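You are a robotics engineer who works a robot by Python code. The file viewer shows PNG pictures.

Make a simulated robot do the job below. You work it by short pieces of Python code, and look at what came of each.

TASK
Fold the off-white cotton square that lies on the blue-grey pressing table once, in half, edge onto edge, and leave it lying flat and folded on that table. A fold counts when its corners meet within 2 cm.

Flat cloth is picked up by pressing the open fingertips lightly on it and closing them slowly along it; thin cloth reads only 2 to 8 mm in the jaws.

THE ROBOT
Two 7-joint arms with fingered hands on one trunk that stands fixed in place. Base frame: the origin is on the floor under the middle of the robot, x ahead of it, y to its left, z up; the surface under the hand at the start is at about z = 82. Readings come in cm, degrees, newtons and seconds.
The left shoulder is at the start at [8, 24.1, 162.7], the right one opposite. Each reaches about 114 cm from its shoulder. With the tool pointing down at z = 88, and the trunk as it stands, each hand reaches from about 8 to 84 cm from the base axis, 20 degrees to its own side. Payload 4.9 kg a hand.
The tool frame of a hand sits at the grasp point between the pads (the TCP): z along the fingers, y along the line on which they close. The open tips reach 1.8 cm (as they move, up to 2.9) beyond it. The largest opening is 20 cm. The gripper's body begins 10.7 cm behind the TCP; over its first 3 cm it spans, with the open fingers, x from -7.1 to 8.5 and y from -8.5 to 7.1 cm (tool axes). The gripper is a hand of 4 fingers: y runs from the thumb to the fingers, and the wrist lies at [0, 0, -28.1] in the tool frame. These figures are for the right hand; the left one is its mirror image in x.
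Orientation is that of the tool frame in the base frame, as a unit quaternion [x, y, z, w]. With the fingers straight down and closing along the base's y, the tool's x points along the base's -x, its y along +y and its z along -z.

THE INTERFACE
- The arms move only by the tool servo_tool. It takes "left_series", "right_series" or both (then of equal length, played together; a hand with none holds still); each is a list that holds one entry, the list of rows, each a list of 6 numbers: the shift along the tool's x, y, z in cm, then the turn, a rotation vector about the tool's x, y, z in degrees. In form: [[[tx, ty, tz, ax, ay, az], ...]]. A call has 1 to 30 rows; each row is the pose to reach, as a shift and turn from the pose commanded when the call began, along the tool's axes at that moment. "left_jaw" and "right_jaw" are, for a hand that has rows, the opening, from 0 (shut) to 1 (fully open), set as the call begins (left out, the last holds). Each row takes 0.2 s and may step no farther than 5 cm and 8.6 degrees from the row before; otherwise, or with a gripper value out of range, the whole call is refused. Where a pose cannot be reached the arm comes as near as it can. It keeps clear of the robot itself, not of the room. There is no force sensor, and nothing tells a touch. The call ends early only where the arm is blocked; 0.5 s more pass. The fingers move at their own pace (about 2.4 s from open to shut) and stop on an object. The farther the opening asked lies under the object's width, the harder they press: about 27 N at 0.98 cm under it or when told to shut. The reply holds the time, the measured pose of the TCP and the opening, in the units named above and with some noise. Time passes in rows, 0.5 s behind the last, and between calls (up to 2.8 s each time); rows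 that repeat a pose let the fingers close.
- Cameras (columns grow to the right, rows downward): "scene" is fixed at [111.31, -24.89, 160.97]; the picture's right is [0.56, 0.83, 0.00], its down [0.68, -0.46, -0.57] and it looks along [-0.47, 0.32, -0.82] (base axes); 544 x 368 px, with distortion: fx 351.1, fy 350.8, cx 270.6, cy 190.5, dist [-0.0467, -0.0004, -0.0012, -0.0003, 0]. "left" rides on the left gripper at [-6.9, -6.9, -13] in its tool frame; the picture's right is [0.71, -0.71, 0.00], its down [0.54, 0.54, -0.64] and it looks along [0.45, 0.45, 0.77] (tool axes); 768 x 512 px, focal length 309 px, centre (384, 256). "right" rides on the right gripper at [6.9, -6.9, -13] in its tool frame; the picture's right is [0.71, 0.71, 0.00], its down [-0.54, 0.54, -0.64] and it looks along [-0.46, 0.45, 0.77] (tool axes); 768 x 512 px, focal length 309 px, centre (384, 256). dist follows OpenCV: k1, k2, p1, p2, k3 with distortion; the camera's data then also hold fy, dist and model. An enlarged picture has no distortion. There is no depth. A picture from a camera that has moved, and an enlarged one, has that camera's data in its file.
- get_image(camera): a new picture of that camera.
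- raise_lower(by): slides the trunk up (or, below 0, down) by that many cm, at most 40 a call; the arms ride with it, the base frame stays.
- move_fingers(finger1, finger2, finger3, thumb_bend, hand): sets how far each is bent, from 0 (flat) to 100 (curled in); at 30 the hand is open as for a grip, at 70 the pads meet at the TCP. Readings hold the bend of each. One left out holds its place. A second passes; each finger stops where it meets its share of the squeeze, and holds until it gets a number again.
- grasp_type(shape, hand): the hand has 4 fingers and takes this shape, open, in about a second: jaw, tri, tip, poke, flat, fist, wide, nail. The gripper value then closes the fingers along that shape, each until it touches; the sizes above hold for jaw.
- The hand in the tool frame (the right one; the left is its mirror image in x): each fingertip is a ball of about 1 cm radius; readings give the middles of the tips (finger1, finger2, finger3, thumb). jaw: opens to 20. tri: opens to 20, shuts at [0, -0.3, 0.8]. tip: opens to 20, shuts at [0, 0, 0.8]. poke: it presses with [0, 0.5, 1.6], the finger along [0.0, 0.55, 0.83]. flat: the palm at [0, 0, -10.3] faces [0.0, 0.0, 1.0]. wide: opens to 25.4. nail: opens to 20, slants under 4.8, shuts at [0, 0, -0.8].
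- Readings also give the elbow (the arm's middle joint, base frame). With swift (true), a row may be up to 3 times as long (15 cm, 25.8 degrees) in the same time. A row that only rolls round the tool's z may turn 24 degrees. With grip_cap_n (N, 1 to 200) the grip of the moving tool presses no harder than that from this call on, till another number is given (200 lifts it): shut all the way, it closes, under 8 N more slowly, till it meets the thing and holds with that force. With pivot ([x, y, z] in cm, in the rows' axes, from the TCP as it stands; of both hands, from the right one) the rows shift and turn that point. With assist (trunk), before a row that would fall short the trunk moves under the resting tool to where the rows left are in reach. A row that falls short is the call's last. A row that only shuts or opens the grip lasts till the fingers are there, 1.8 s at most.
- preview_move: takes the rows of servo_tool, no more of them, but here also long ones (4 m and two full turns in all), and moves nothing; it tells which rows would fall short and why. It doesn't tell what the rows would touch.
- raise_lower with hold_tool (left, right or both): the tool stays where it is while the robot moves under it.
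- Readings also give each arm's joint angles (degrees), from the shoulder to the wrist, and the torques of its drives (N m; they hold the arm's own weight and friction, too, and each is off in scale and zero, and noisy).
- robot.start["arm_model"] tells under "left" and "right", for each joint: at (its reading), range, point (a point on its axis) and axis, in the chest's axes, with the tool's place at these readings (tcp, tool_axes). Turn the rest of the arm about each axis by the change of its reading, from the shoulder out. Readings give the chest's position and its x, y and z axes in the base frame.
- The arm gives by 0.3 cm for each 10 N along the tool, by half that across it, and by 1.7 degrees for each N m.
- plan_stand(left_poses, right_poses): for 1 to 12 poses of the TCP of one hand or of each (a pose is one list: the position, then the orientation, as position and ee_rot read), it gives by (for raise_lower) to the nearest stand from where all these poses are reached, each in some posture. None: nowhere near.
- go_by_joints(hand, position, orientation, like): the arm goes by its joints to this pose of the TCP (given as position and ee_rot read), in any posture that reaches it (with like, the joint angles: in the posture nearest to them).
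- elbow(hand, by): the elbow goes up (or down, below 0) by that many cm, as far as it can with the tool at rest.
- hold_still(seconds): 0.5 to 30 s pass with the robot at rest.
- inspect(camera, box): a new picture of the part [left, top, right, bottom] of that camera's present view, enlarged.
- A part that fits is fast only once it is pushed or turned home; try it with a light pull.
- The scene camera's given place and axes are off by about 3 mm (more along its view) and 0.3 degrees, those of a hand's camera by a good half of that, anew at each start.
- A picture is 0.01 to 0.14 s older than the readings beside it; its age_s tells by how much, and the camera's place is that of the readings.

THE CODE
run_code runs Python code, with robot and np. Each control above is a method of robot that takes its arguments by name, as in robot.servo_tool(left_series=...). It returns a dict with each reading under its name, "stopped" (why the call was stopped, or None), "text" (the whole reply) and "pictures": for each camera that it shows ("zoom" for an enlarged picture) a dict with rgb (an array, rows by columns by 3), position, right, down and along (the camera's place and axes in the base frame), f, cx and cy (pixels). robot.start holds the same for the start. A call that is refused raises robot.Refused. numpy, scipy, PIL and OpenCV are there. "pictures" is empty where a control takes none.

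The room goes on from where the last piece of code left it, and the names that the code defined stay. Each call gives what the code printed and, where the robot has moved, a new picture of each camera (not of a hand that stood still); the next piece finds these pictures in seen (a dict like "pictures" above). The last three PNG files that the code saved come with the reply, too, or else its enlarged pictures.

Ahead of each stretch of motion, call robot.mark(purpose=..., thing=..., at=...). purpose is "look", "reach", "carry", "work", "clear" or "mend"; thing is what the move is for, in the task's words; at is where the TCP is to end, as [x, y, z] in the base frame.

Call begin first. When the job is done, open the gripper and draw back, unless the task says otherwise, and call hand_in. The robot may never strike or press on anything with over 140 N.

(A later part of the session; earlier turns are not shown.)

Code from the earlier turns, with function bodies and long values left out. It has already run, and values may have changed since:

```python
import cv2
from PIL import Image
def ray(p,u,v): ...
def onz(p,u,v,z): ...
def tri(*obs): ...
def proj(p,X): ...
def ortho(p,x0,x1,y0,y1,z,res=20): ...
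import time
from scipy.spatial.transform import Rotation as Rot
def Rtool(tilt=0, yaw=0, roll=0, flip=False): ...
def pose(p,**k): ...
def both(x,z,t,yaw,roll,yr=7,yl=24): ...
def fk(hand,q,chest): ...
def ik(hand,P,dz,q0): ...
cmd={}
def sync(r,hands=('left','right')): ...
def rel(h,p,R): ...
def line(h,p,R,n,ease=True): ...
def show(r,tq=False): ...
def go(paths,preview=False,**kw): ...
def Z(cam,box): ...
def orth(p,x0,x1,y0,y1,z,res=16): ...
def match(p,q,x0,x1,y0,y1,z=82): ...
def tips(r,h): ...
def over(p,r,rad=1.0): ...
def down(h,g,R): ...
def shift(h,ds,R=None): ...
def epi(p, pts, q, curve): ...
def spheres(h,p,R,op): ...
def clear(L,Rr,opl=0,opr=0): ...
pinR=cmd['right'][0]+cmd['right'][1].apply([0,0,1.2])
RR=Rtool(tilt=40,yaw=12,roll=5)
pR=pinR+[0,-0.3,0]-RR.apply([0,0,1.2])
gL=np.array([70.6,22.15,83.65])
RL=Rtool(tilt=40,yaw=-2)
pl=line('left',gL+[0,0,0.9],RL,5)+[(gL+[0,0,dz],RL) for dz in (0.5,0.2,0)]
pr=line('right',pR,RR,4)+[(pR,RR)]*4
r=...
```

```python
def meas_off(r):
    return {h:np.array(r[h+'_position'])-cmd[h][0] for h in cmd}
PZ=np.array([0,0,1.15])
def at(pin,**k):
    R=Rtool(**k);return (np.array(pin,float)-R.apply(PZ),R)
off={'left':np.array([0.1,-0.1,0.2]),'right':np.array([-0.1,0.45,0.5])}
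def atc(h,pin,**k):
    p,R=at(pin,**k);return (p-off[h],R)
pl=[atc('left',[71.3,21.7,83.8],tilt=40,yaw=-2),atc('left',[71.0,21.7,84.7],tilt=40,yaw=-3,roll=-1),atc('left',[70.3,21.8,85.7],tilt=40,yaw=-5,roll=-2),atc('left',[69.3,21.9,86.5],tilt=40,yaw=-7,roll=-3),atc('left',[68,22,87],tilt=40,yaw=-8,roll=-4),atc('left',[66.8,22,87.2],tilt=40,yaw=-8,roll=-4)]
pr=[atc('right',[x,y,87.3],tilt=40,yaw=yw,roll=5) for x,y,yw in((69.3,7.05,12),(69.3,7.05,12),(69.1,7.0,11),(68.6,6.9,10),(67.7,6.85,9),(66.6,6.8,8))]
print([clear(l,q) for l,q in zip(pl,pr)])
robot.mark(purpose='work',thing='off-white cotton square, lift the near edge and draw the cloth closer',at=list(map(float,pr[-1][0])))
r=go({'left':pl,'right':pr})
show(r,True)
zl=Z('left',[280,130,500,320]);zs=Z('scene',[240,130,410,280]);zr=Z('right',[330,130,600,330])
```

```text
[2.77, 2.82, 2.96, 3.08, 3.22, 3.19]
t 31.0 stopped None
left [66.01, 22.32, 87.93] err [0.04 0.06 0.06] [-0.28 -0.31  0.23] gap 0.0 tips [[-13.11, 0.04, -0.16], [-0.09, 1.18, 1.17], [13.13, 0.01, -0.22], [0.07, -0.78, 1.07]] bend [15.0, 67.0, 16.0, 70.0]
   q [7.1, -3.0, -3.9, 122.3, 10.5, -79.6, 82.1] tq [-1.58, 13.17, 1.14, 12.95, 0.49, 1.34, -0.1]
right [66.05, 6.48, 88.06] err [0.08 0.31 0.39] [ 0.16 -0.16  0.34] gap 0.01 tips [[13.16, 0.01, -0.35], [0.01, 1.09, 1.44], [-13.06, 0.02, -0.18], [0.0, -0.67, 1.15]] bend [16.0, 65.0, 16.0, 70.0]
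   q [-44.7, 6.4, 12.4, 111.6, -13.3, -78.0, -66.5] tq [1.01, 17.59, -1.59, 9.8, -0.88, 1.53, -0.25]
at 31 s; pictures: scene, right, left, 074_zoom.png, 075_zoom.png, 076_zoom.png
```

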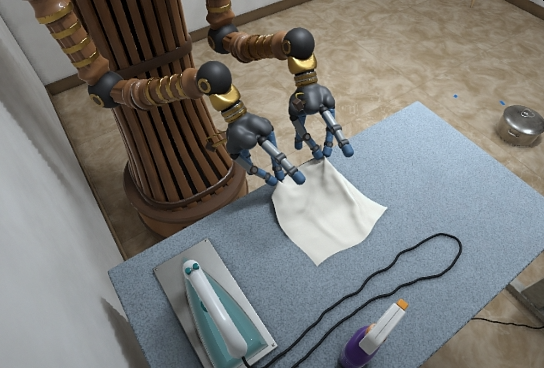

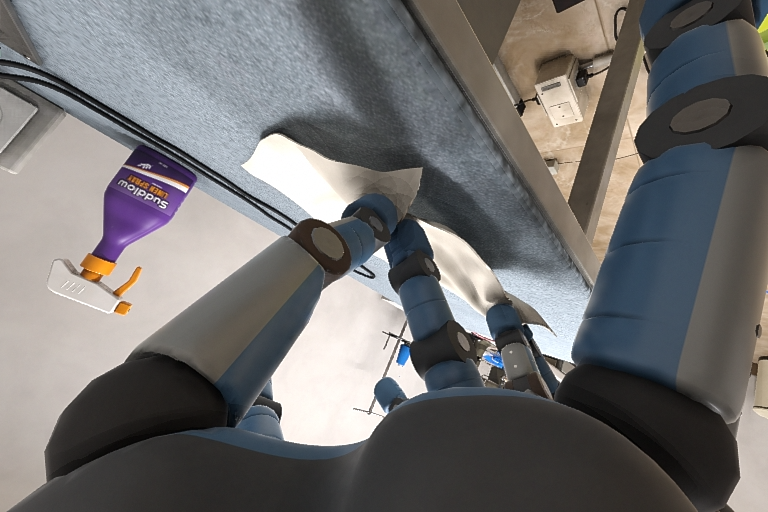

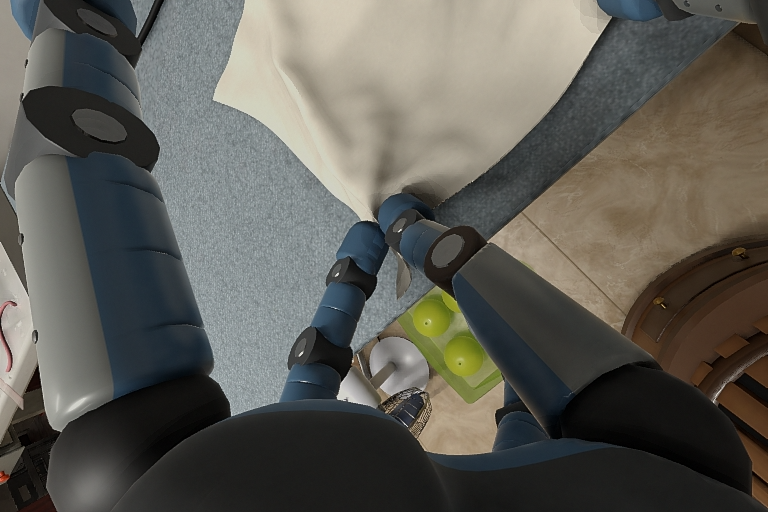

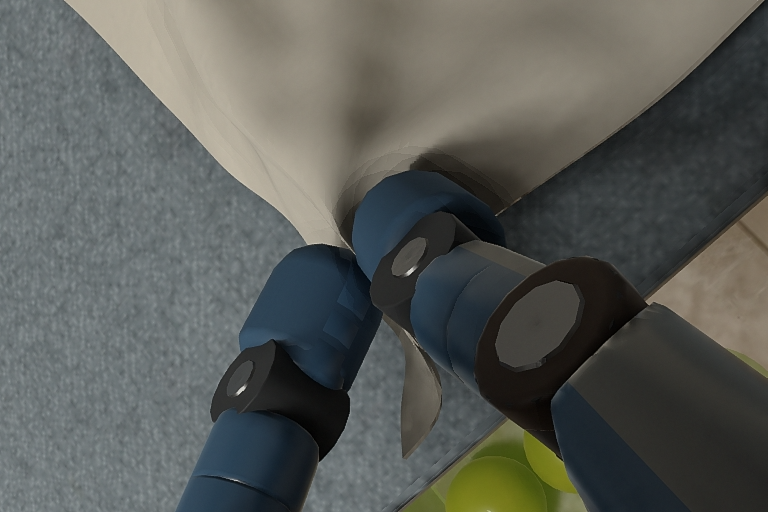

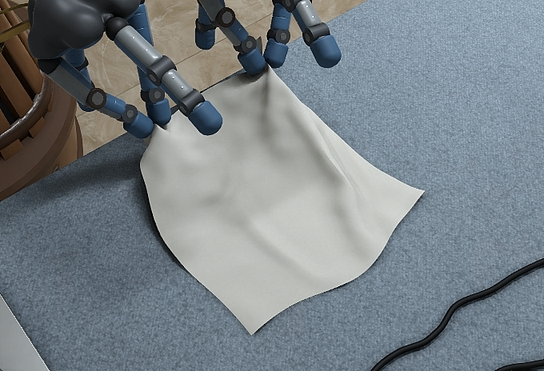

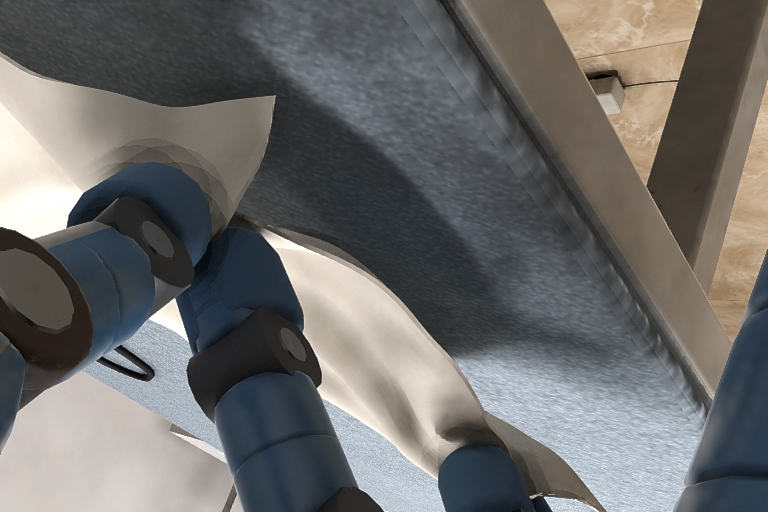

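```python
print('D',onz(zs,252,335,82.2),'C',onz(zs,424,191,82.2),tri((zs,424,191),(seen['left'],213,99)))
B_,e=tri((zl,402,459),(zs,261,36));print('B',B_,e,Rot.from_quat(r['left_ee_rot']).inv().apply(B_-r['left_position']))
print('B',tri((zl,402,459),(seen['right'],555,336)))
print(tips(r,'left'),tips(r,'right'))
Image.fromarray(ortho(zs,60,97,-3,34,82.2,22)).save('o.png')
```

```text
D [90.4  2.9 82.2] C [87.96 28.6  82.2 ] (array([88.13, 27.91, 82.66]), [0.32, 0.32])
B [63.54 24.64 86.9 ] [0.38, 0.38] [ 2.67  2.03 -1.14]
B (array([63.38, 24.17, 87.08]), [0.04, 0.04])
[[75.82 21.66 96.61]
 [66.99 23.31 87.02]
 [55.95 23.09 79.52]
 [66.54 21.4  87.13]] [[55.87  5.74 79.75]
 [66.8   7.79 87.07]
 [75.81  7.16 96.71]
 [66.88  6.01 87.13]]
at 31 s; pictures: o.png
```

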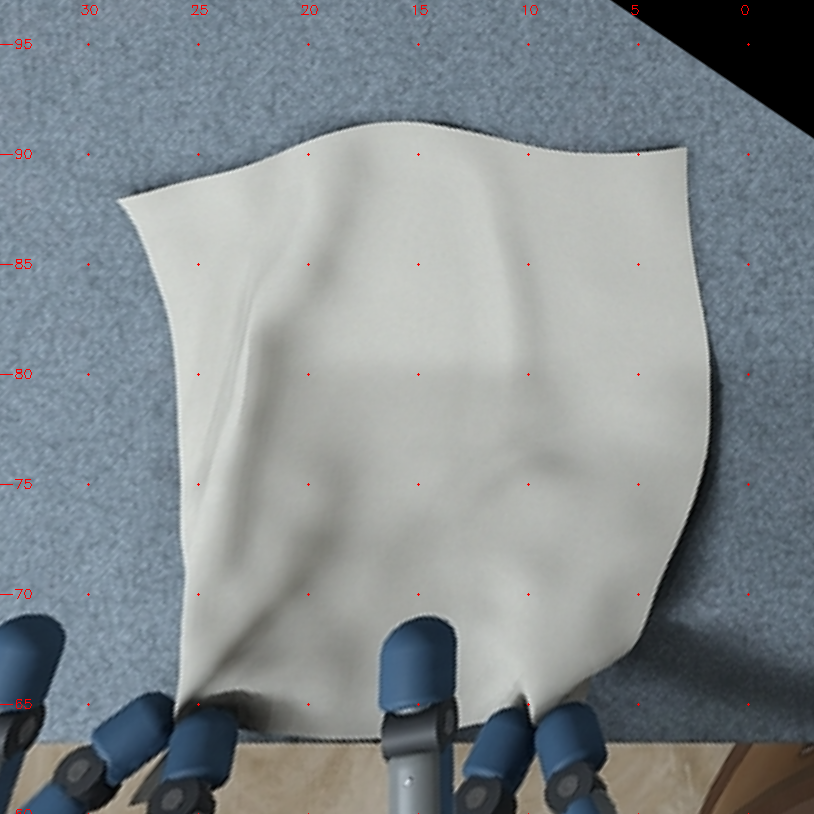

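```python
R0={h:cmd[h][1] for h in cmd}
off={'left':np.array([0.05,0.0,0.1]),'right':np.array([0.0,0.35,0.45])}
def atp(h,x,y,hz,phi):
    R=Rot.from_euler('y',phi,degrees=True)*R0[h]
    return (np.array([x,y,82.2+hz])-R.apply(PZ)-off[h],R)
XR=[(66.0,4.9,0),(64.6,4.8,0),(63,4.7,0),(61.3,4.7,0),(59.8,4.9,0),(59.1,5.6,1),(59.5,6.8,3),(60.6,8.2,6),(62.2,9.6,9),(64.2,10.8,13),(66.5,11.6,17),(68.8,11.9,21),(70.6,11.7,24),(71.8,11.4,26)]
XL=[(66.2,4.9,0),(65.1,4.8,0),(63.9,4.7,0),(62.6,4.7,0),(61.5,4.9,0),(60.9,5.5,1),(61.2,6.5,3),(62.1,7.7,6),(63.4,8.8,9),(65.0,9.8,13),(66.9,10.4,17),(68.8,10.6,21),(70.4,10.4,24),(71.4,10.2,26)]
pl=[atp('left',x,22.3,hz,ph) for x,hz,ph in XL];pr=[atp('right',x,6.9,hz,ph) for x,hz,ph in XR]
print([clear(l,q) for l,q in zip(pl,pr)])
el=[atp('left',x,22.3,hz,ph) for x,hz,ph in((74,9,32),(76.3,7.2,38),(78,5.3,44),(79.5,3.5,48))];er=[atp('right',x,6.9,hz,ph) for x,hz,ph in((75,9.8,32),(77.5,7.8,38),(79.5,5.5,44),(81,3.5,48))]
pv=go({'left':pl+el,'right':pr+er},preview=True)['text'];print(pv)
if pv.startswith('every row'):
    robot.mark(purpose='work',thing='off-white cotton square, draw it closer and fold the near edge over',at=list(map(float,pr[-1][0])))
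    r=go({'left':pl,'right':pr})
    show(r,True)
    zs=Z('scene',[240,120,400,270])
```

```text
[3.2, 3.21, 3.26, 3.33, 3.42, 3.45, 3.42, 3.37, 3.32, 3.28, 3.27, 3.28, 3.29, 3.28]
every row is in reach
left fingertips at the last pose, as now bent (base frame): [[92.7, 21.6, 85.7], [79.7, 23.4, 85.7], [66.7, 23.2, 89.0], [79.6, 21.5, 86.1]]
right fingertips at the last pose, as now bent (base frame): [[68.2, 6.0, 88.8], [80.9, 8.1, 85.7], [94.2, 7.6, 85.5], [81.0, 6.4, 85.7]]
t 34.6 stopped None
left [70.98, 22.4, 93.71] err [-0.09 -0.06  0.31] [-0.11 -0.23  0.06] gap 0.0 tips [[-13.11, 0.04, -0.16], [-0.02, 0.94, 1.33], [13.15, -0.02, -0.14], [-0.03, -0.79, 1.18]] bend [16.0, 66.0, 15.0, 71.0]
   q [5.5, 22.8, -3.9, 106.3, 11.3, -114.4, 89.8] tq [-1.11, 25.28, 1.87, 11.01, 0.28, 0.78, -0.16]
right [71.54, 6.59, 94.84] err [0.02 0.22 0.59] [ 0.24 -0.21  0.51] gap 0.01 tips [[13.1, 0.04, -0.28], [0.04, 1.06, 1.35], [-13.06, 0.02, -0.18], [0.04, -0.68, 1.1]] bend [15.0, 65.0, 16.0, 70.0]
   q [-37.2, 31.0, 16.9, 95.8, -5.2, -108.6, -75.5] tq [0.87, 26.65, -3.62, 8.69, -0.18, 0.78, -0.22]
at 35 s; pictures: scene, right, left, 080_zoom.png
```

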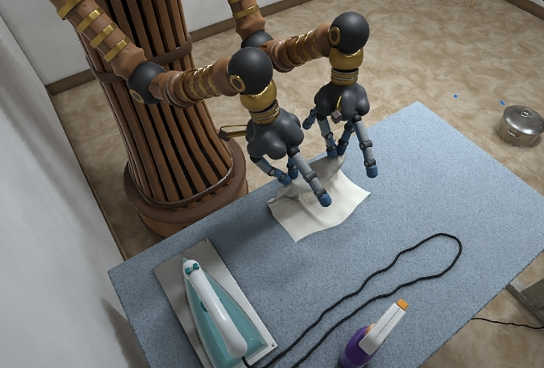

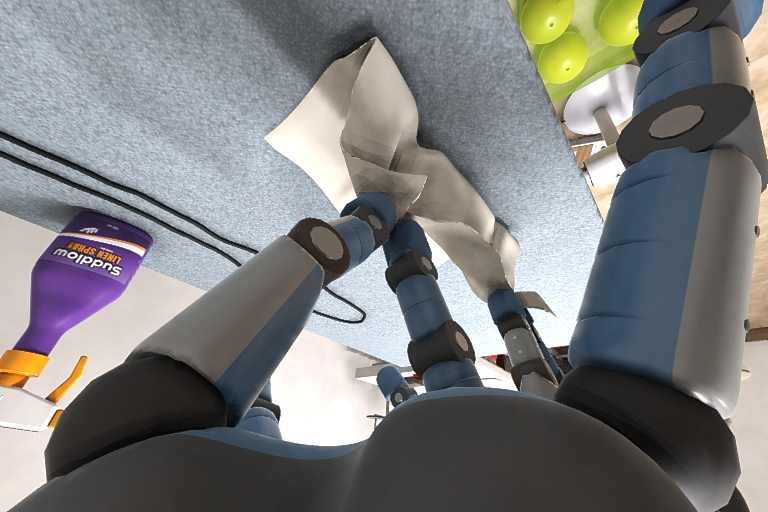

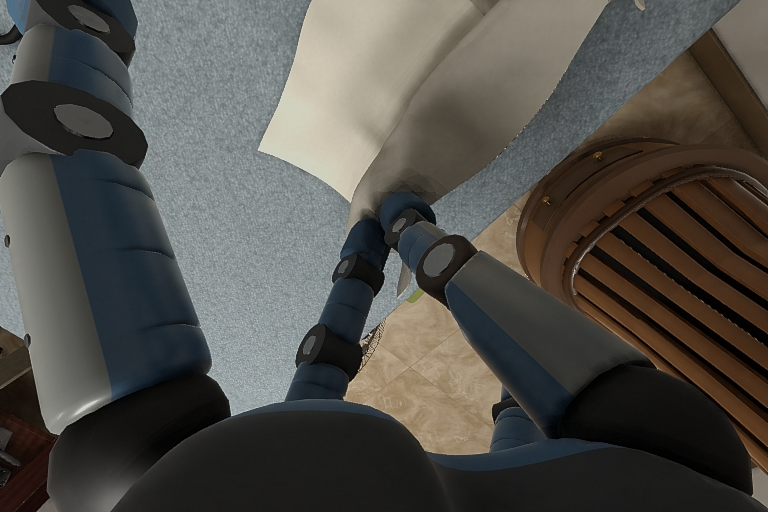

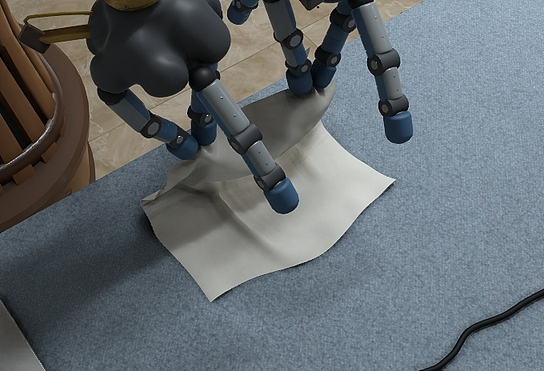

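```python
print('D',onz(zs,211,302,82.2),tri((zs,211,302),(seen['right'],264,138)),'C',onz(zs,395,179,82.2),tri((zs,395,179),(seen['left'],258,150)))
print('fold right',tri((zs,141,202),(seen['right'],377,37)))
print('fold left',onz(seen['right'],517,245,83))
zr=Z('right',[250,20,580,330]);zl=Z('left',[240,0,640,320]);zs2=Z('scene',[260,135,360,225])
```

```text
D [82.46  2.34 82.2 ] (array([82.47,  2.11, 82.22]), [0.2, 0.2]) C [81.85 28.26 82.2 ] (array([82.05, 27.57, 82.85]), [0.22, 0.22])
fold right (array([69.31,  2.39, 83.74]), [0.27, 0.27])
fold left [71.02 27.68 83.  ]
at 37 s; pictures: 082_zoom.png, 083_zoom.png, 084_zoom.png
```

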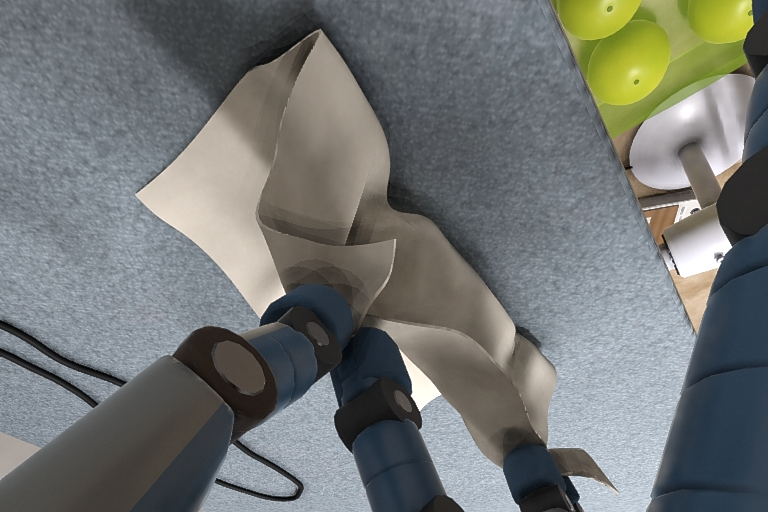

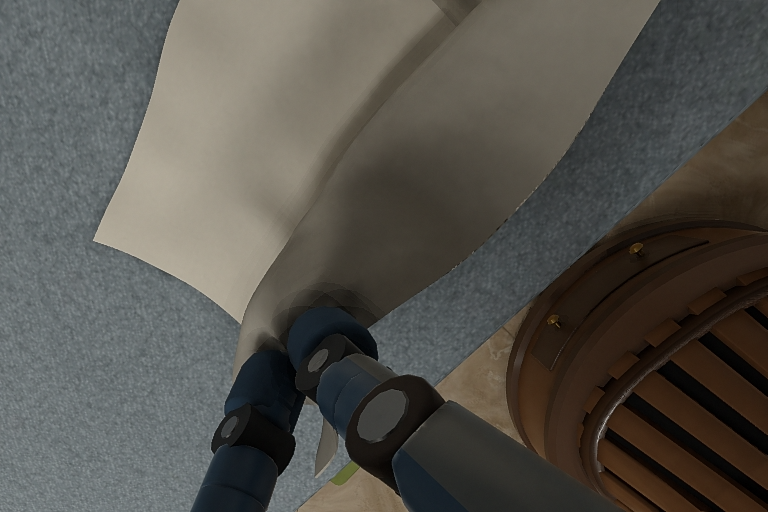

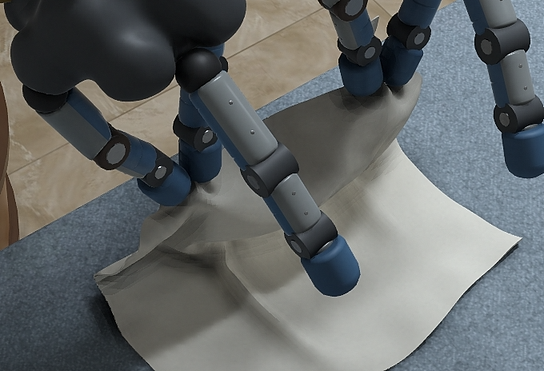

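```python
off={'left':np.array([-0.05,-0.05,0.25]),'right':np.array([0.0,0.25,0.55])}
XR=[(72.9,11.0,29),(74.3,10.4,33.5),(75.7,9.6,38.5),(76.9,8.7,43.5),(77.8,7.8,48),(78.3,7.1,51)]
XL=[(72.4,9.9,28.5),(73.6,9.3,32.5),(74.8,8.6,37.5),(75.9,7.8,42.5),(76.7,7.0,47.5),(77.2,6.4,51)]
pl=[atp('left',x,22.3,hz,ph) for x,hz,ph in XL];pr=[atp('right',x,6.8,hz,ph) for x,hz,ph in XR]
print([clear(l,q) for l,q in zip(pl,pr)])
pv=go({'left':pl,'right':pr},preview=True)['text'];print(pv)
if pv.startswith('every row'):
    robot.mark(purpose='work',thing='off-white cotton square, fold the near edge onto the far edge',at=list(map(float,pr[-1][0])))
    r=go({'left':pl,'right':pr})
    show(r,True)
    zs=Z('scene',[255,140,385,255]);zr=Z('right',[250,20,580,330]);zl=Z('left',[240,0,640,320])
```

```text
[3.33, 3.36, 3.38, 3.38, 3.38, 3.36]
every row is in reach
left fingertips at the last pose, as now bent (base frame): [[90.5, 21.7, 87.7], [77.5, 23.3, 88.3], [64.6, 23.3, 92.3], [77.3, 21.5, 88.7]]
right fingertips at the last pose, as now bent (base frame): [[65.7, 6.0, 92.9], [78.2, 8.0, 89.3], [91.4, 7.5, 88.3], [78.3, 6.3, 89.2]]
t 38.2 stopped None
left [77.61, 22.4, 89.82] err [ 0.14 -0.11  0.35] [-0.09 -0.01  0.13] gap 0.0 tips [[-11.82, 0.05, 0.56], [-0.11, 0.97, 1.35], [11.75, 0.0, 0.51], [-0.03, -0.79, 1.18]] bend [24.0, 67.0, 25.0, 70.0]
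   q [15.8, 45.9, -26.8, 65.4, 30.8, -115.8, 100.8] tq [-0.86, 34.56, 5.17, 11.36, 0.41, -0.25, -0.08]
right [78.54, 6.55, 90.39] err [0.03 0.18 0.52] [ 0.63 -0.22  0.75] gap 0.01 tips [[12.2, -0.1, 0.42], [0.04, 1.06, 1.35], [-11.62, -0.03, 0.7], [-0.07, -0.56, 1.13]] bend [21.0, 66.0, 25.0, 70.0]
   q [-27.0, 53.9, 19.4, 48.7, -3.9, -108.4, -77.5] tq [0.25, 35.45, -3.84, 8.83, 0.28, -0.54, -0.17]
at 38 s; pictures: scene, right, left, 087_zoom.png, 088_zoom.png, 089_zoom.png
```

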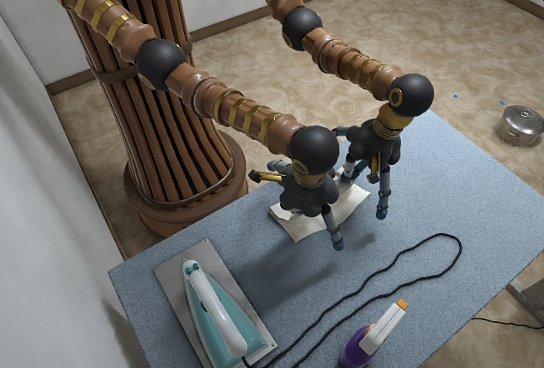

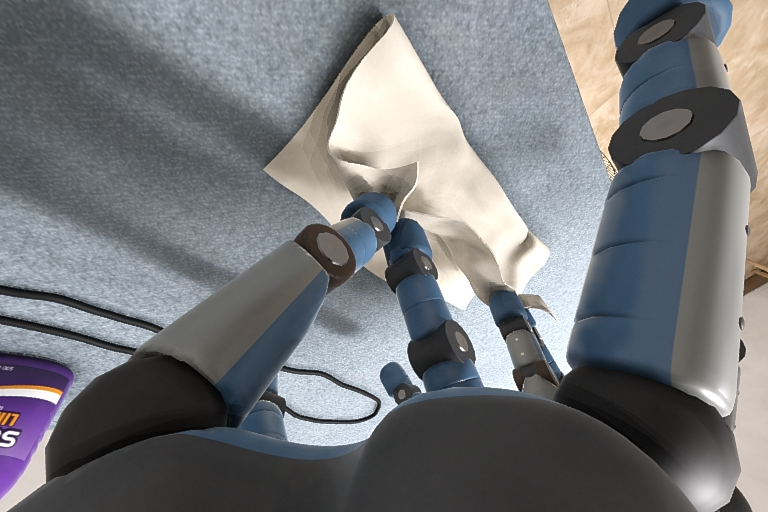

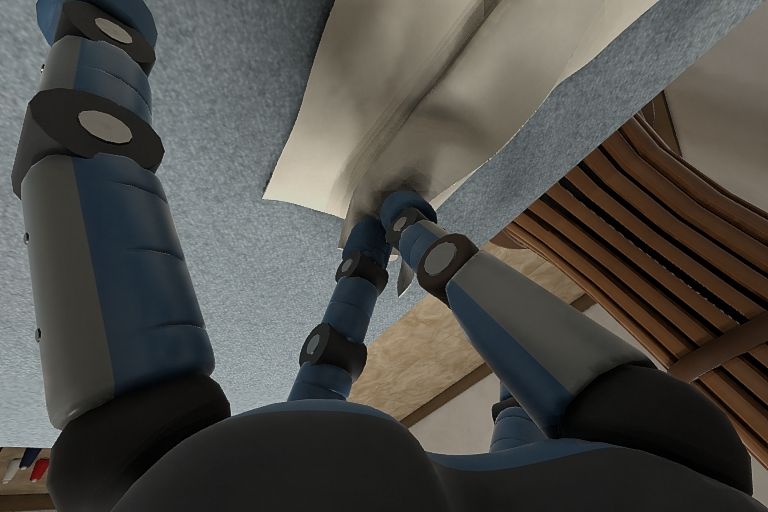

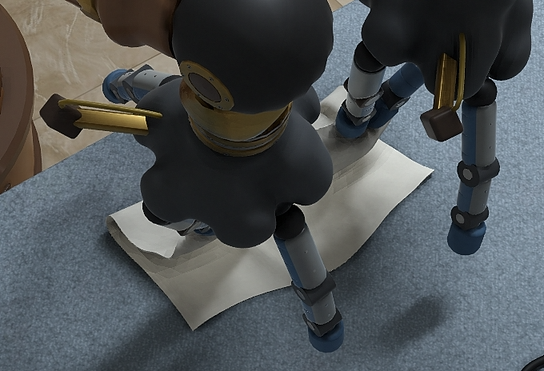

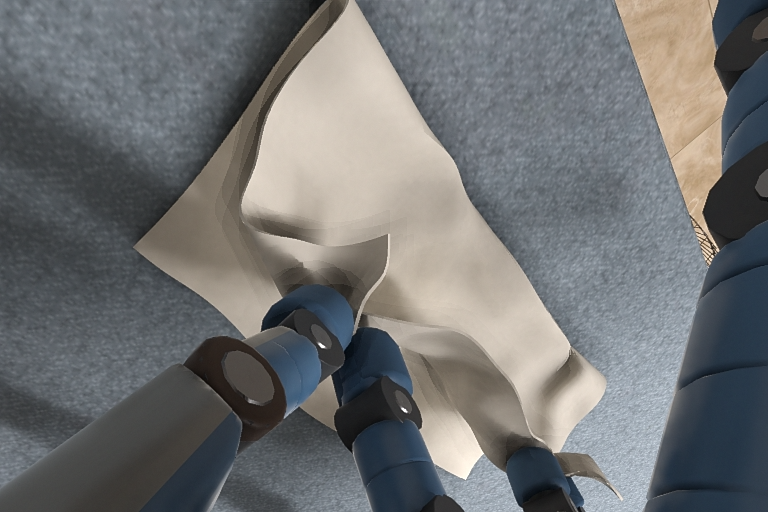

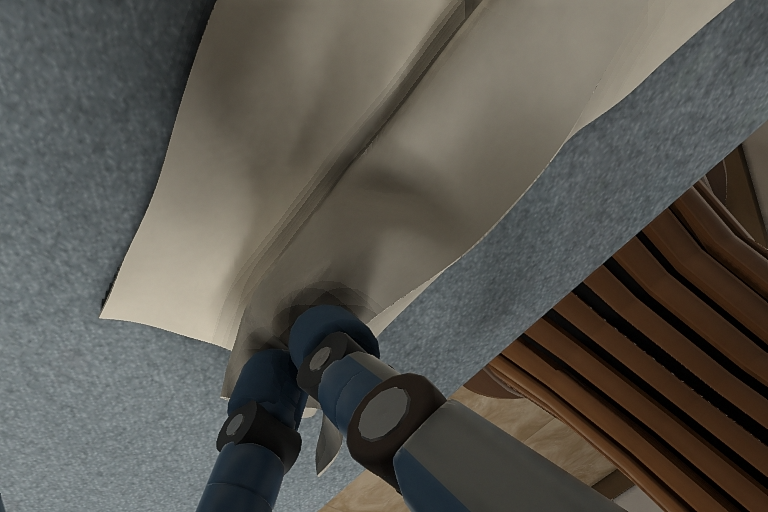

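```python
S3=dict(seen)
print('D',tri((zs,192,331),(zr,134,246)),onz(zs,192,331,82.2),'C',tri((zs,434,171),(zl,99,318),(zr,466,480)))
print('foldR',tri((zs,105,217),(S3['right'],391,15)))
print('bellyR',tri((zs,171,258),(zr,242,218)))
print('foldL',onz(zr,606,382,83.3),onz(zr,570,348,83.3),onz(zr,455,165,83.3),onz(zr,470,200,83.3))
print('B',tri((zl,318,477),(zr,622,499)))
print(tips(r,'left'),tips(r,'right'))
zr2=Z('right',[440,200,580,330]);zr3=Z('right',[290,0,450,200]);zs2=Z('scene',[262,185,332,245]);zs3=Z('scene',[315,160,385,215])
print('edge R');epi(zs,[(108,218),(120,230),(135,246),(150,253),(171,258),(180,246)],zr,[(345,0),(325,35),(300,65),(272,95),(257,150),(245,195),(242,218),(262,232),(320,245),(360,243),(389,235)])
Image.fromarray(zr2['rgb']).save('o.png');Image.fromarray(zr3['rgb']).save('o2.png');Image.fromarray(np.hstack([cv2.resize(zs2['rgb'],(700,520)),cv2.resize(zs3['rgb'],(700,520))])).save('o3.png')
```

```text
D (array([82.53,  2.05, 82.27]), [0.13, 0.13]) [82.51  2.21 82.2 ] C (array([82.18, 27.6 , 82.8 ]), [0.15, 0.24, 0.18])
foldR (array([71.12,  1.58, 84.24]), [0.19, 0.19])
bellyR (array([77.99,  3.22, 85.91]), [0.06, 0.06])
foldL [71.14 27.43 83.3 ] [71.67 22.63 83.3 ] [71.12  8.89 83.3 ] [71.43 10.62 83.3 ]
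B (array([74.98, 24.62, 90.97]), [0.14, 0.14])
[[89.11 21.66 87.13]
 [77.49 23.16 88.34]
 [65.98 23.03 91.45]
 [77.39 21.45 88.79]] [[66.48  5.73 92.12]
 [78.22  7.81 89.27]
 [89.82  7.39 87.66]
 [78.42  6.19 89.19]]
edge R
(108, 218) [330.  26.] [72.14  1.4  85.69] 0.002
(120, 230) [285.  81.] [74.07  1.22 86.64] 0.0
(135, 246) [265. 120.] [75.27  1.83 85.32] 0.002
(150, 253) [254. 163.] [76.46  2.41 85.36] 0.004
(171, 258) [245. 220.] [77.97  3.3  85.88] 0.0
(180, 246) [278. 235.] [77.58  4.43 86.07] 0.006
at 38 s; pictures: o.png, o2.png, o3.png
```

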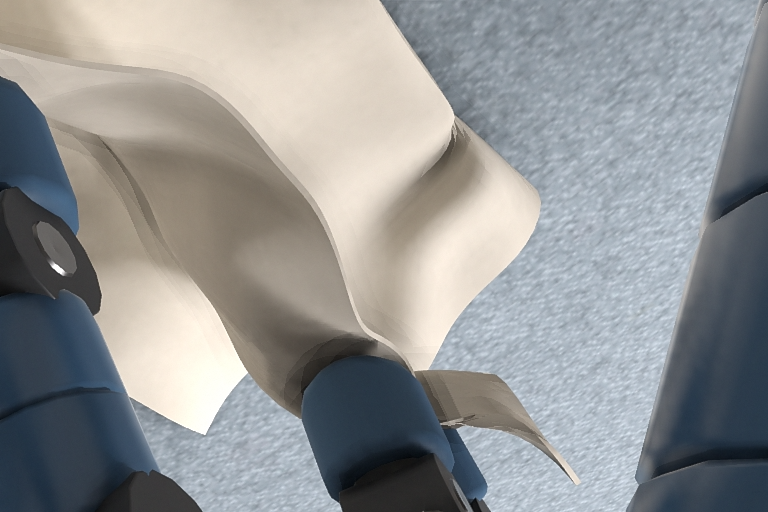

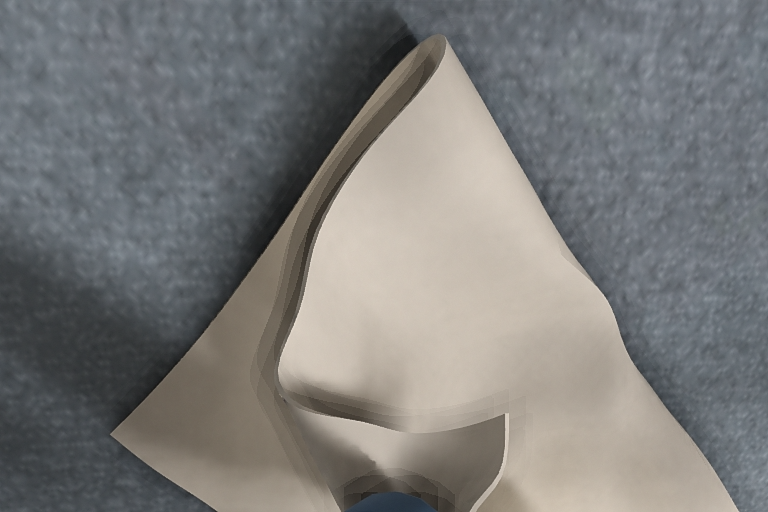

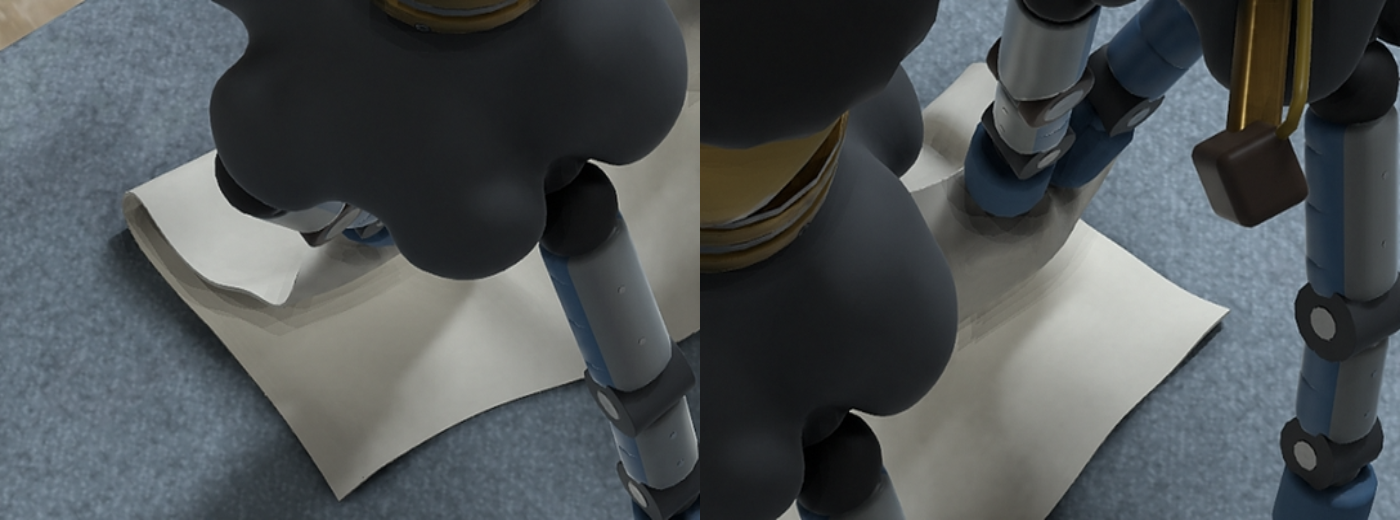

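```python
off={'left':np.array([0.05,-0.1,0.3]),'right':np.array([0.0,0.22,0.53])}
T=[0.2,0.5,0.8,1.0]
pl=[atp('left',77.2-1.8*t,22.3-0.6*t,6.4+0.3*t,51+8*t) for t in T];pr=[atp('right',78.3-1.5*t,6.8-0.6*t,7.1+0.2*t,51+8*t) for t in T]
print([clear(l,q) for l,q in zip(pl,pr)])
pv=go({'left':pl,'right':pr},preview=True)['text'];print(pv)
if pv.startswith('every row'):
    robot.mark(purpose='work',thing='off-white cotton square, line the held edge up with the far edge',at=list(map(float,pr[-1][0])))
    r=go({'left':pl,'right':pr})
    show(r,True)
    zs=Z('scene',[255,140,385,255]);zr=Z('right',[250,0,600,330]);zl=Z('left',[240,0,640,320])
```

```text
[3.42, 3.43, 3.45, 3.47]
every row is in reach
left fingertips at the last pose, as now bent (base frame): [[87.8, 21.1, 86.0], [75.4, 22.6, 88.6], [63.7, 22.7, 93.8], [75.4, 20.9, 89.0]]
right fingertips at the last pose, as now bent (base frame): [[65.1, 5.5, 94.3], [76.7, 7.4, 89.5], [88.7, 7.0, 86.5], [76.8, 5.7, 89.4]]
t 40.4 stopped None
left [75.82, 22.11, 89.95] err [0.1  0.15 0.27] [-0.4  -0.14 -0.06] gap 0.0 tips [[-13.2, 0.02, -0.31], [-0.03, 0.92, 1.32], [13.2, -0.07, -0.29], [-0.04, -0.95, 1.22]] bend [15.0, 66.0, 15.0, 71.0]
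   q [19.7, 51.4, -39.7, 58.9, 44.7, -116.5, 106.5] tq [-1.49, 35.84, 7.79, 10.04, 0.62, -0.49, -0.21]
right [77.3, 6.16, 90.58] err [0.13 0.36 0.54] [ 0.53 -0.56  0.54] gap 0.01 tips [[13.2, -0.04, -0.21], [0.02, 0.95, 1.31], [-13.09, -0.02, -0.2], [-0.05, -0.71, 1.04]] bend [15.0, 65.0, 15.0, 70.0]
   q [-24.8, 58.5, 20.2, 38.4, -3.4, -110.3, -76.8] tq [0.25, 36.39, -3.15, 8.83, 0.31, -1.03, -0.21]
at 41 s; pictures: scene, right, left, 097_zoom.png, 098_zoom.png, 099_zoom.png
```

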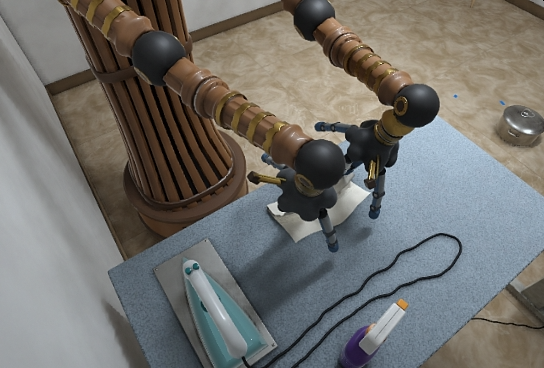

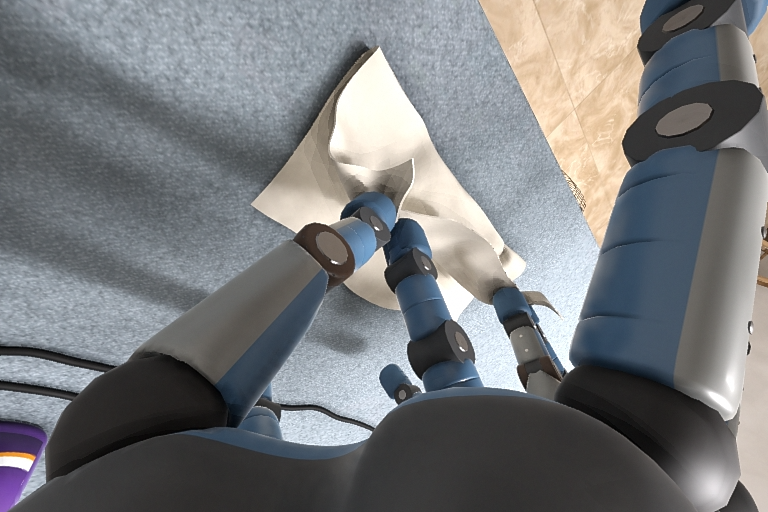

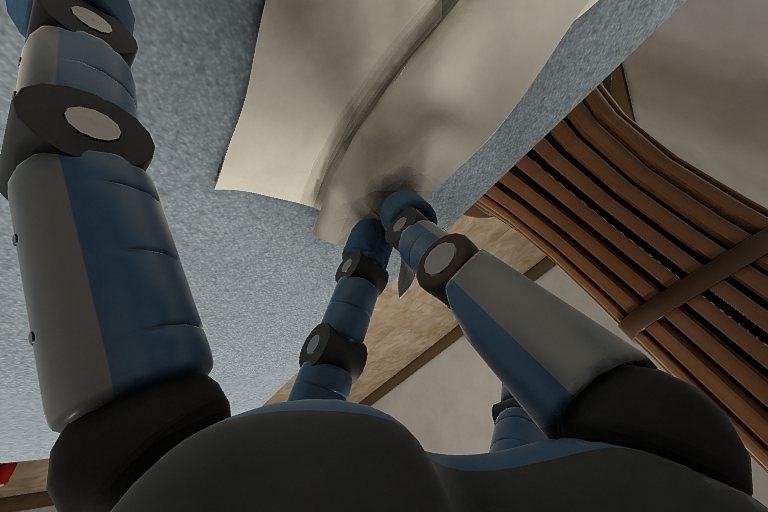

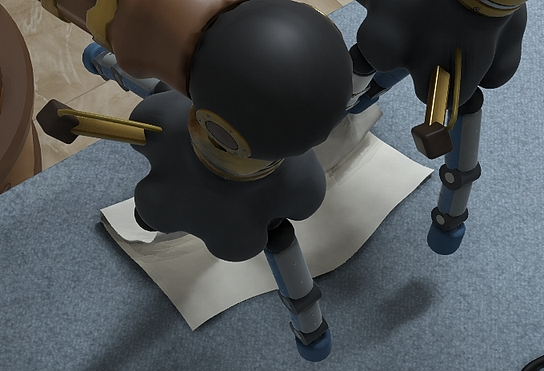

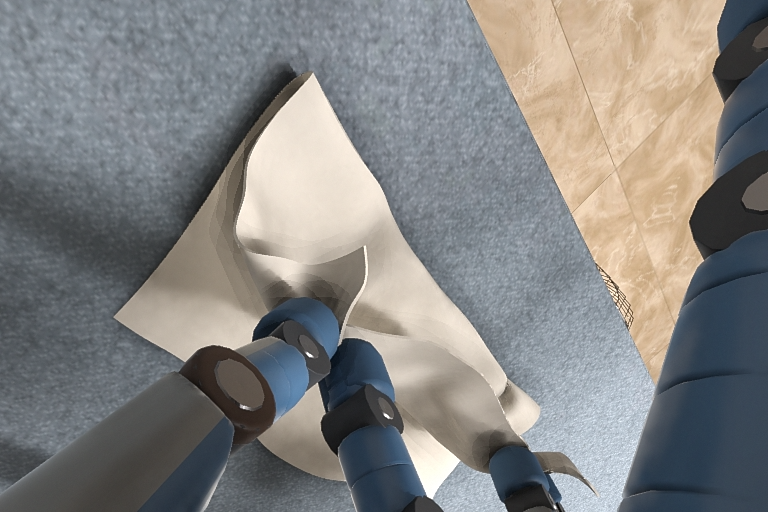

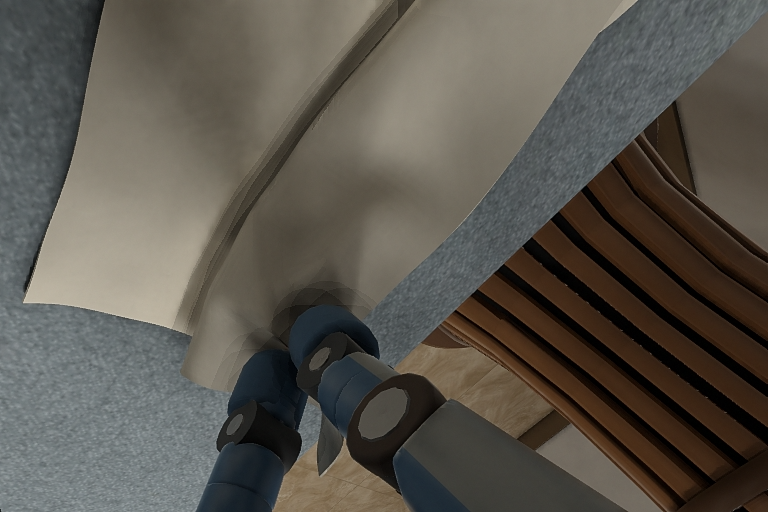

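```python
print('D',tri((zs,192,331),(zr,113,318)),'C',tri((zs,434,171),(zl,23,302)))
print('foldR',tri((zs,101,210),(zr,312,72)))
for u in [(312,72),(350,140),(385,195),(400,230),(450,300),(490,360),(508,382),(540,408)]: print(u,onz(zr,*u,83.6),onz(zr,*u,84.2))
print('bellyL',tri((zs,382,113),(zl,181,374)))
print('held edge');epi(zl,[(400,283),(470,212),(520,150),(560,88),(597,37)],zr,[(345,325),(380,332),(410,336),(445,345),(470,362),(490,385),(505,415),(522,442)])
print('belly mid');epi(zr,[(400,395),(425,425),(450,450)],zl,[(181,374),(200,310),(235,235),(280,170),(330,100),(400,20)])
print(tips(r,'left'),tips(r,'right'))
```

```text
D (array([82.61,  1.96, 82.5 ]), [0.14, 0.14]) C (array([82.74, 26.6 , 84.24]), [0.17, 0.17])
foldR (array([70.09,  1.81, 83.72]), [0.25, 0.25])
(312, 72) [69.99  1.61 83.6 ] [70.13  1.46 84.2 ]
(350, 140) [70.41  4.35 83.6 ] [70.55  4.12 84.2 ]
(385, 195) [70.68  7.14 83.6 ] [70.81  6.83 84.2 ]
(400, 230) [71.13  8.91 83.6 ] [71.25  8.55 84.2 ]
(450, 300) [71.43 14.06 83.6 ] [71.54 13.55 84.2 ]
(490, 360) [71.89 19.63 83.6 ] [71.98 18.95 84.2 ]
(508, 382) [71.94 22.3  83.6 ] [72.03 21.54 84.2 ]
(540, 408) [71.47 26.7  83.6 ] [71.57 25.81 84.2 ]
bellyL (array([76.53, 26.23, 85.4 ]), [0.25, 0.25])
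held edge
(400, 283) [497. 399.] [73.5  17.54 87.63] 0.002
(470, 212) [469. 361.] [73.24 14.32 87.4 ] 0.005
(520, 150) [441. 344.] [73.65 12.12 87.5 ] 0.005
(560, 88) [411. 336.] [74.34 10.45 87.61] 0.004
(597, 37) [389. 333.] [74.88  9.26 87.88] 0.001
belly mid
(400, 395) [282. 168.] [77.1  17.63 82.32] 0.001
(425, 425) [241. 227.] [77.44 20.14 83.25] 0.0
(450, 450) [213. 283.] [77.53 22.26 84.36] 0.001
[[88.43 21.32 86.1 ]
 [75.44 22.82 88.56]
 [63.41 22.94 94.37]
 [75.45 20.99 88.95]] [[64.82  5.27 94.81]
 [76.86  7.31 89.52]
 [89.8   6.92 86.76]
 [77.03  5.63 89.47]]
at 41 s; pictures: none, as the robot has not moved
```

```python
S4=dict(seen)
za=Z('right',[320,35,448,165]);zb=Z('right',[430,195,558,315]);zc=Z('scene',[255,185,346,246])
print(za['f'],zb['f'],zc['f'])
```

```text
1215.4 1316.7 2091.4
at 41 s; pictures: 101_zoom.png, 102_zoom.png, 103_zoom.png
```

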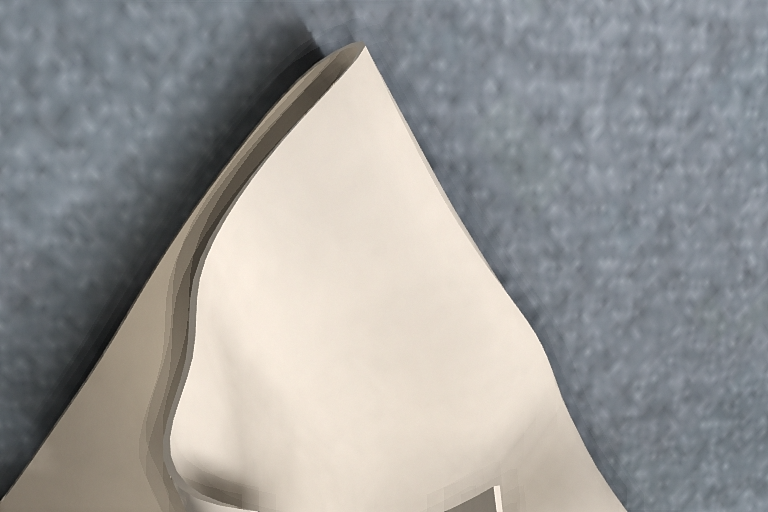

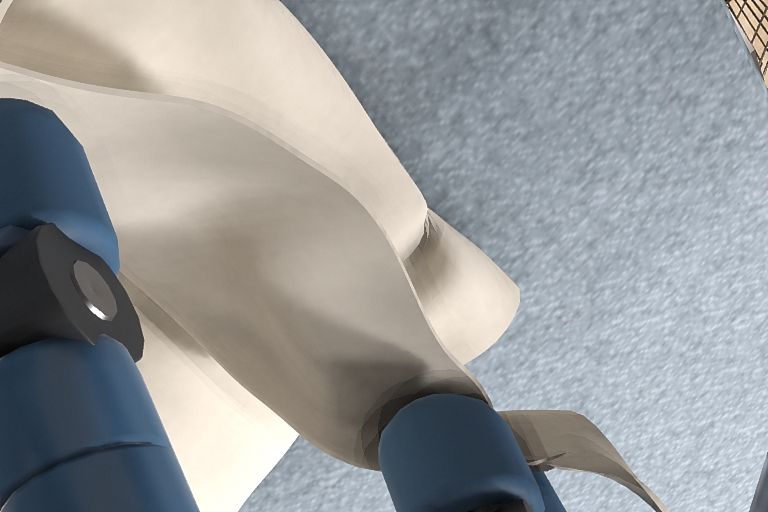

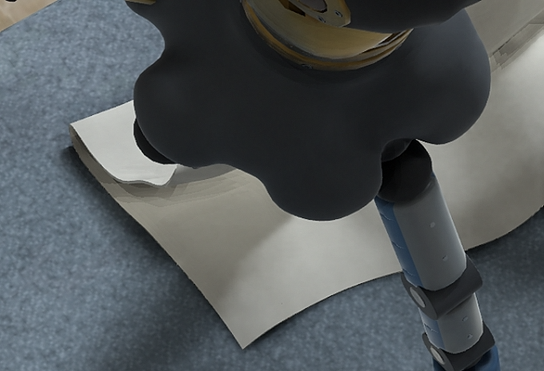

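```python
def sim(paths,ell,law,rel_t,T,N=12,Ltot=26.7,muf=0.5,muc=0.6,damp=1.0,dt=4e-4,snaps=(),x0=None,leg=1.2):
    # batch of strips; paths(t)->(B,3): x,h,phi
    B=len(ell);a=Ltot/N;g=981.
    m=np.full(N+1,a);m[[0,-1]]=a/2
    k=(np.array(ell)**3*g/a)[:,None];law=np.array(law)[:,None]
    p=paths(0)
    X=np.zeros((B,N+1,2))
    if x0 is None:
        X[...,0]=(p[:,0]-1.7)[:,None]+a*np.arange(N+1);X[...,1]=0
    else: X=x0.copy()
    V=np.zeros_like(X);ks=0.18*a/dt**2;kc=0.05*a/dt**2;out={}
    I,J=np.meshgrid(np.arange(N+1),np.arange(N),indexing='ij');ok=(I<J-1)|(I>J+2)
    rel_t=np.array(rel_t)
    for it in range(int(T/dt)+1):
        t=it*dt
        E=X[:,1:]-X[:,:-1];L=np.linalg.norm(E,axis=2);U=E/L[...,None]
        f=(ks*(L-a)+0.1*a/dt*((V[:,1:]-V[:,:-1])*U).sum(2))[...,None]*U
        F=np.zeros_like(X);F[:,:-1]+=f;F[:,1:]-=f;F[...,1]-=m*g
        Nn=np.stack([-U[...,1],U[...,0]],2)
        th=np.arctan2(U[:,:-1,0]*U[:,1:,1]-U[:,:-1,1]*U[:,1:,0],(U[:,:-1]*U[:,1:]).sum(2))
        om=((V[:,1:]-V[:,:-1])*Nn).sum(2)/a
        M=k*(np.where(law==0,th,np.sin(th))+0.01*(om[:,1:]-om[:,:-1]))
        tq=np.zeros((B,N));tq[:,:-1]+=M;tq[:,1:]-=M
        f=(tq/a)[...,None]*Nn;F[:,1:]+=f;F[:,:-1]-=f
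        fn=np.maximum(0,-kc*X[...,1]-0.2*a/dt*V[...,1])*(X[...,1]<0);F[...,1]+=fn
        F[...,0]-=np.clip(0.3*m/dt*V[...,0],-muf*fn,muf*fn)
        D=X[:,:,None]-X[:,None,:-1];s_=np.clip((D*U[:,None]).sum(3)/a,0,1);D=D-s_[...,None]*E[:,None];d=np.linalg.norm(D,axis=3)
        bi,ni,si=np.nonzero((d<0.4)&ok)
        if len(bi):
            n=D[bi,ni,si]/d[bi,ni,si][:,None];w=s_[bi,ni,si][:,None]
            vr=V[bi,ni]-(1-w)*V[bi,si]-w*V[bi,si+1];vn=(vr*n).sum(1)
            fn=np.maximum(0,0.3*kc*(0.4-d[bi,ni,si])-0.04*a/dt*vn);tt=np.c_[-n[:,1],n[:,0]]
            ff=fn[:,None]*n-np.clip(0.06*a/dt*(vr*tt).sum(1),-muc*fn,muc*fn)[:,None]*tt
            np.add.at(F,(bi,ni),ff);np.add.at(F,(bi,si),-(1-w)*ff);np.add.at(F,(bi,si+1),-w*ff)
        V+=dt*(F/m[:,None]-damp*V)
        hold=t<rel_t
        if hold.any():
            p=paths(t);ph=np.radians(p[:,2]);u=np.c_[np.cos(ph),-np.sin(ph)];dn=np.c_[-np.sin(ph),-np.cos(ph)]
            c=p[:,:2]+leg*dn
            for j,sv in((0,-1.7),(1,a-1.7)):
                V[hold,j]=((c+sv*u-X[:,j])/dt)[hold]
        X=X+dt*V
        for sn in snaps:
            if abs(t-sn)<dt/2:out[sn]=X.copy()
    out['end']=X.copy();return out
def draw(sets,fn,labels=None,sc_=13):
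    B=len(sets[0]);W,H=int(26*sc_),int(15*sc_);nc=4;nr=(B+nc-1)//nc
    im=np.full((H*nr,W*nc,3),255,'u1');cols=[(200,200,200),(0,150,0),(0,0,255),(255,0,0),(0,0,0),(200,0,200)]
    for b_ in range(B):
        ox,oy=(b_%nc)*W,(b_//nc)*H
        for gx in(65,70,75,80,85):cv2.line(im,(ox+int((gx-62)*sc_),oy+H-8),(ox+int((gx-62)*sc_),oy+H),(0,0,0),1)
        for c_,S in zip(cols,sets):
            P=np.c_[ox+(S[b_,:,0]-62)*sc_,oy+H-10-S[b_,:,1]*sc_].astype('i4');cv2.polylines(im,[P],False,c_,1,cv2.LINE_AA)
        if labels:cv2.putText(im,labels[b_],(ox+4,oy+14),0,0.45,(0,0,0),1)
    Image.fromarray(im).save(fn)
K=np.array([(0,71.3,1.2,0),(0.5,66.8,4.9,0),(1.1,59.8,4.9,0),(1.25,59.1,5.6,1),(1.5,60.6,8.2,6),(1.8,64.2,10.8,13),(2.1,68.8,11.9,21),(2.35,71.8,11.4,26),(2.7,71.8,11.4,26),(3.1,75.7,9.6,38.5),(3.5,78.3,7.0,51),(3.8,78.3,7.0,51),(4.2,76.9,7.3,59),(9,76.9,7.3,59)])
ells=[1.5,2,2.5,3]*2;laws=[0]*4+[1]*4
pf=lambda t:np.tile([np.interp(t,K[:,0],K[:,i]) for i in(1,2,3)],(8,1))
t0=time.time();o=sim(pf,ells,laws,[4.5]*8,5.7,snaps=(0.5,2.7,3.8,4.48),damp=2);print(time.time()-t0)
draw([o[0.5],o[2.7],o[3.8],o[4.48],o['end']],'o.png',[f'{e} {l}' for e,l in zip(ells,laws)])
for kk in(2.7,3.8,4.48,'end'):print(kk,'nose',o[kk][:,4:,0].min(1),'far',o[kk][:,-1,0],'A',o[kk][:,0,0])
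```

```text
8.622193336486816
2.7 nose [69.05 68.26 68.59 68.66 69.05 69.09 68.37 68.62] far [82.4  82.48 82.66 82.94 82.39 82.44 82.62 82.86] A [69.75 69.75 69.75 69.75 69.75 69.75 69.75 69.75]
3.8 nose [69.28 69.34 69.53 69.87 69.3  69.34 69.52 69.74] far [82.63 82.68 82.87 83.21 82.65 82.68 82.87 83.09] A [76.3 76.3 76.3 76.3 76.3 76.3 76.3 76.3]
4.48 nose [69.36 69.39 69.55 69.07 69.38 69.4  69.56 69.73] far [82.71 82.74 82.9  83.3  82.72 82.75 82.91 83.09] A [75. 75. 75. 75. 75. 75. 75. 75.]
end nose [69.38 69.39 68.32 67.78 69.38 69.41 69.55 69.75] far [82.73 82.74 82.9  83.31 82.73 82.76 82.9  83.1 ] A [73.83 82.49 79.13 77.5  73.83 73.86 82.86 83.06]
at 41 s; pictures: o.png
```

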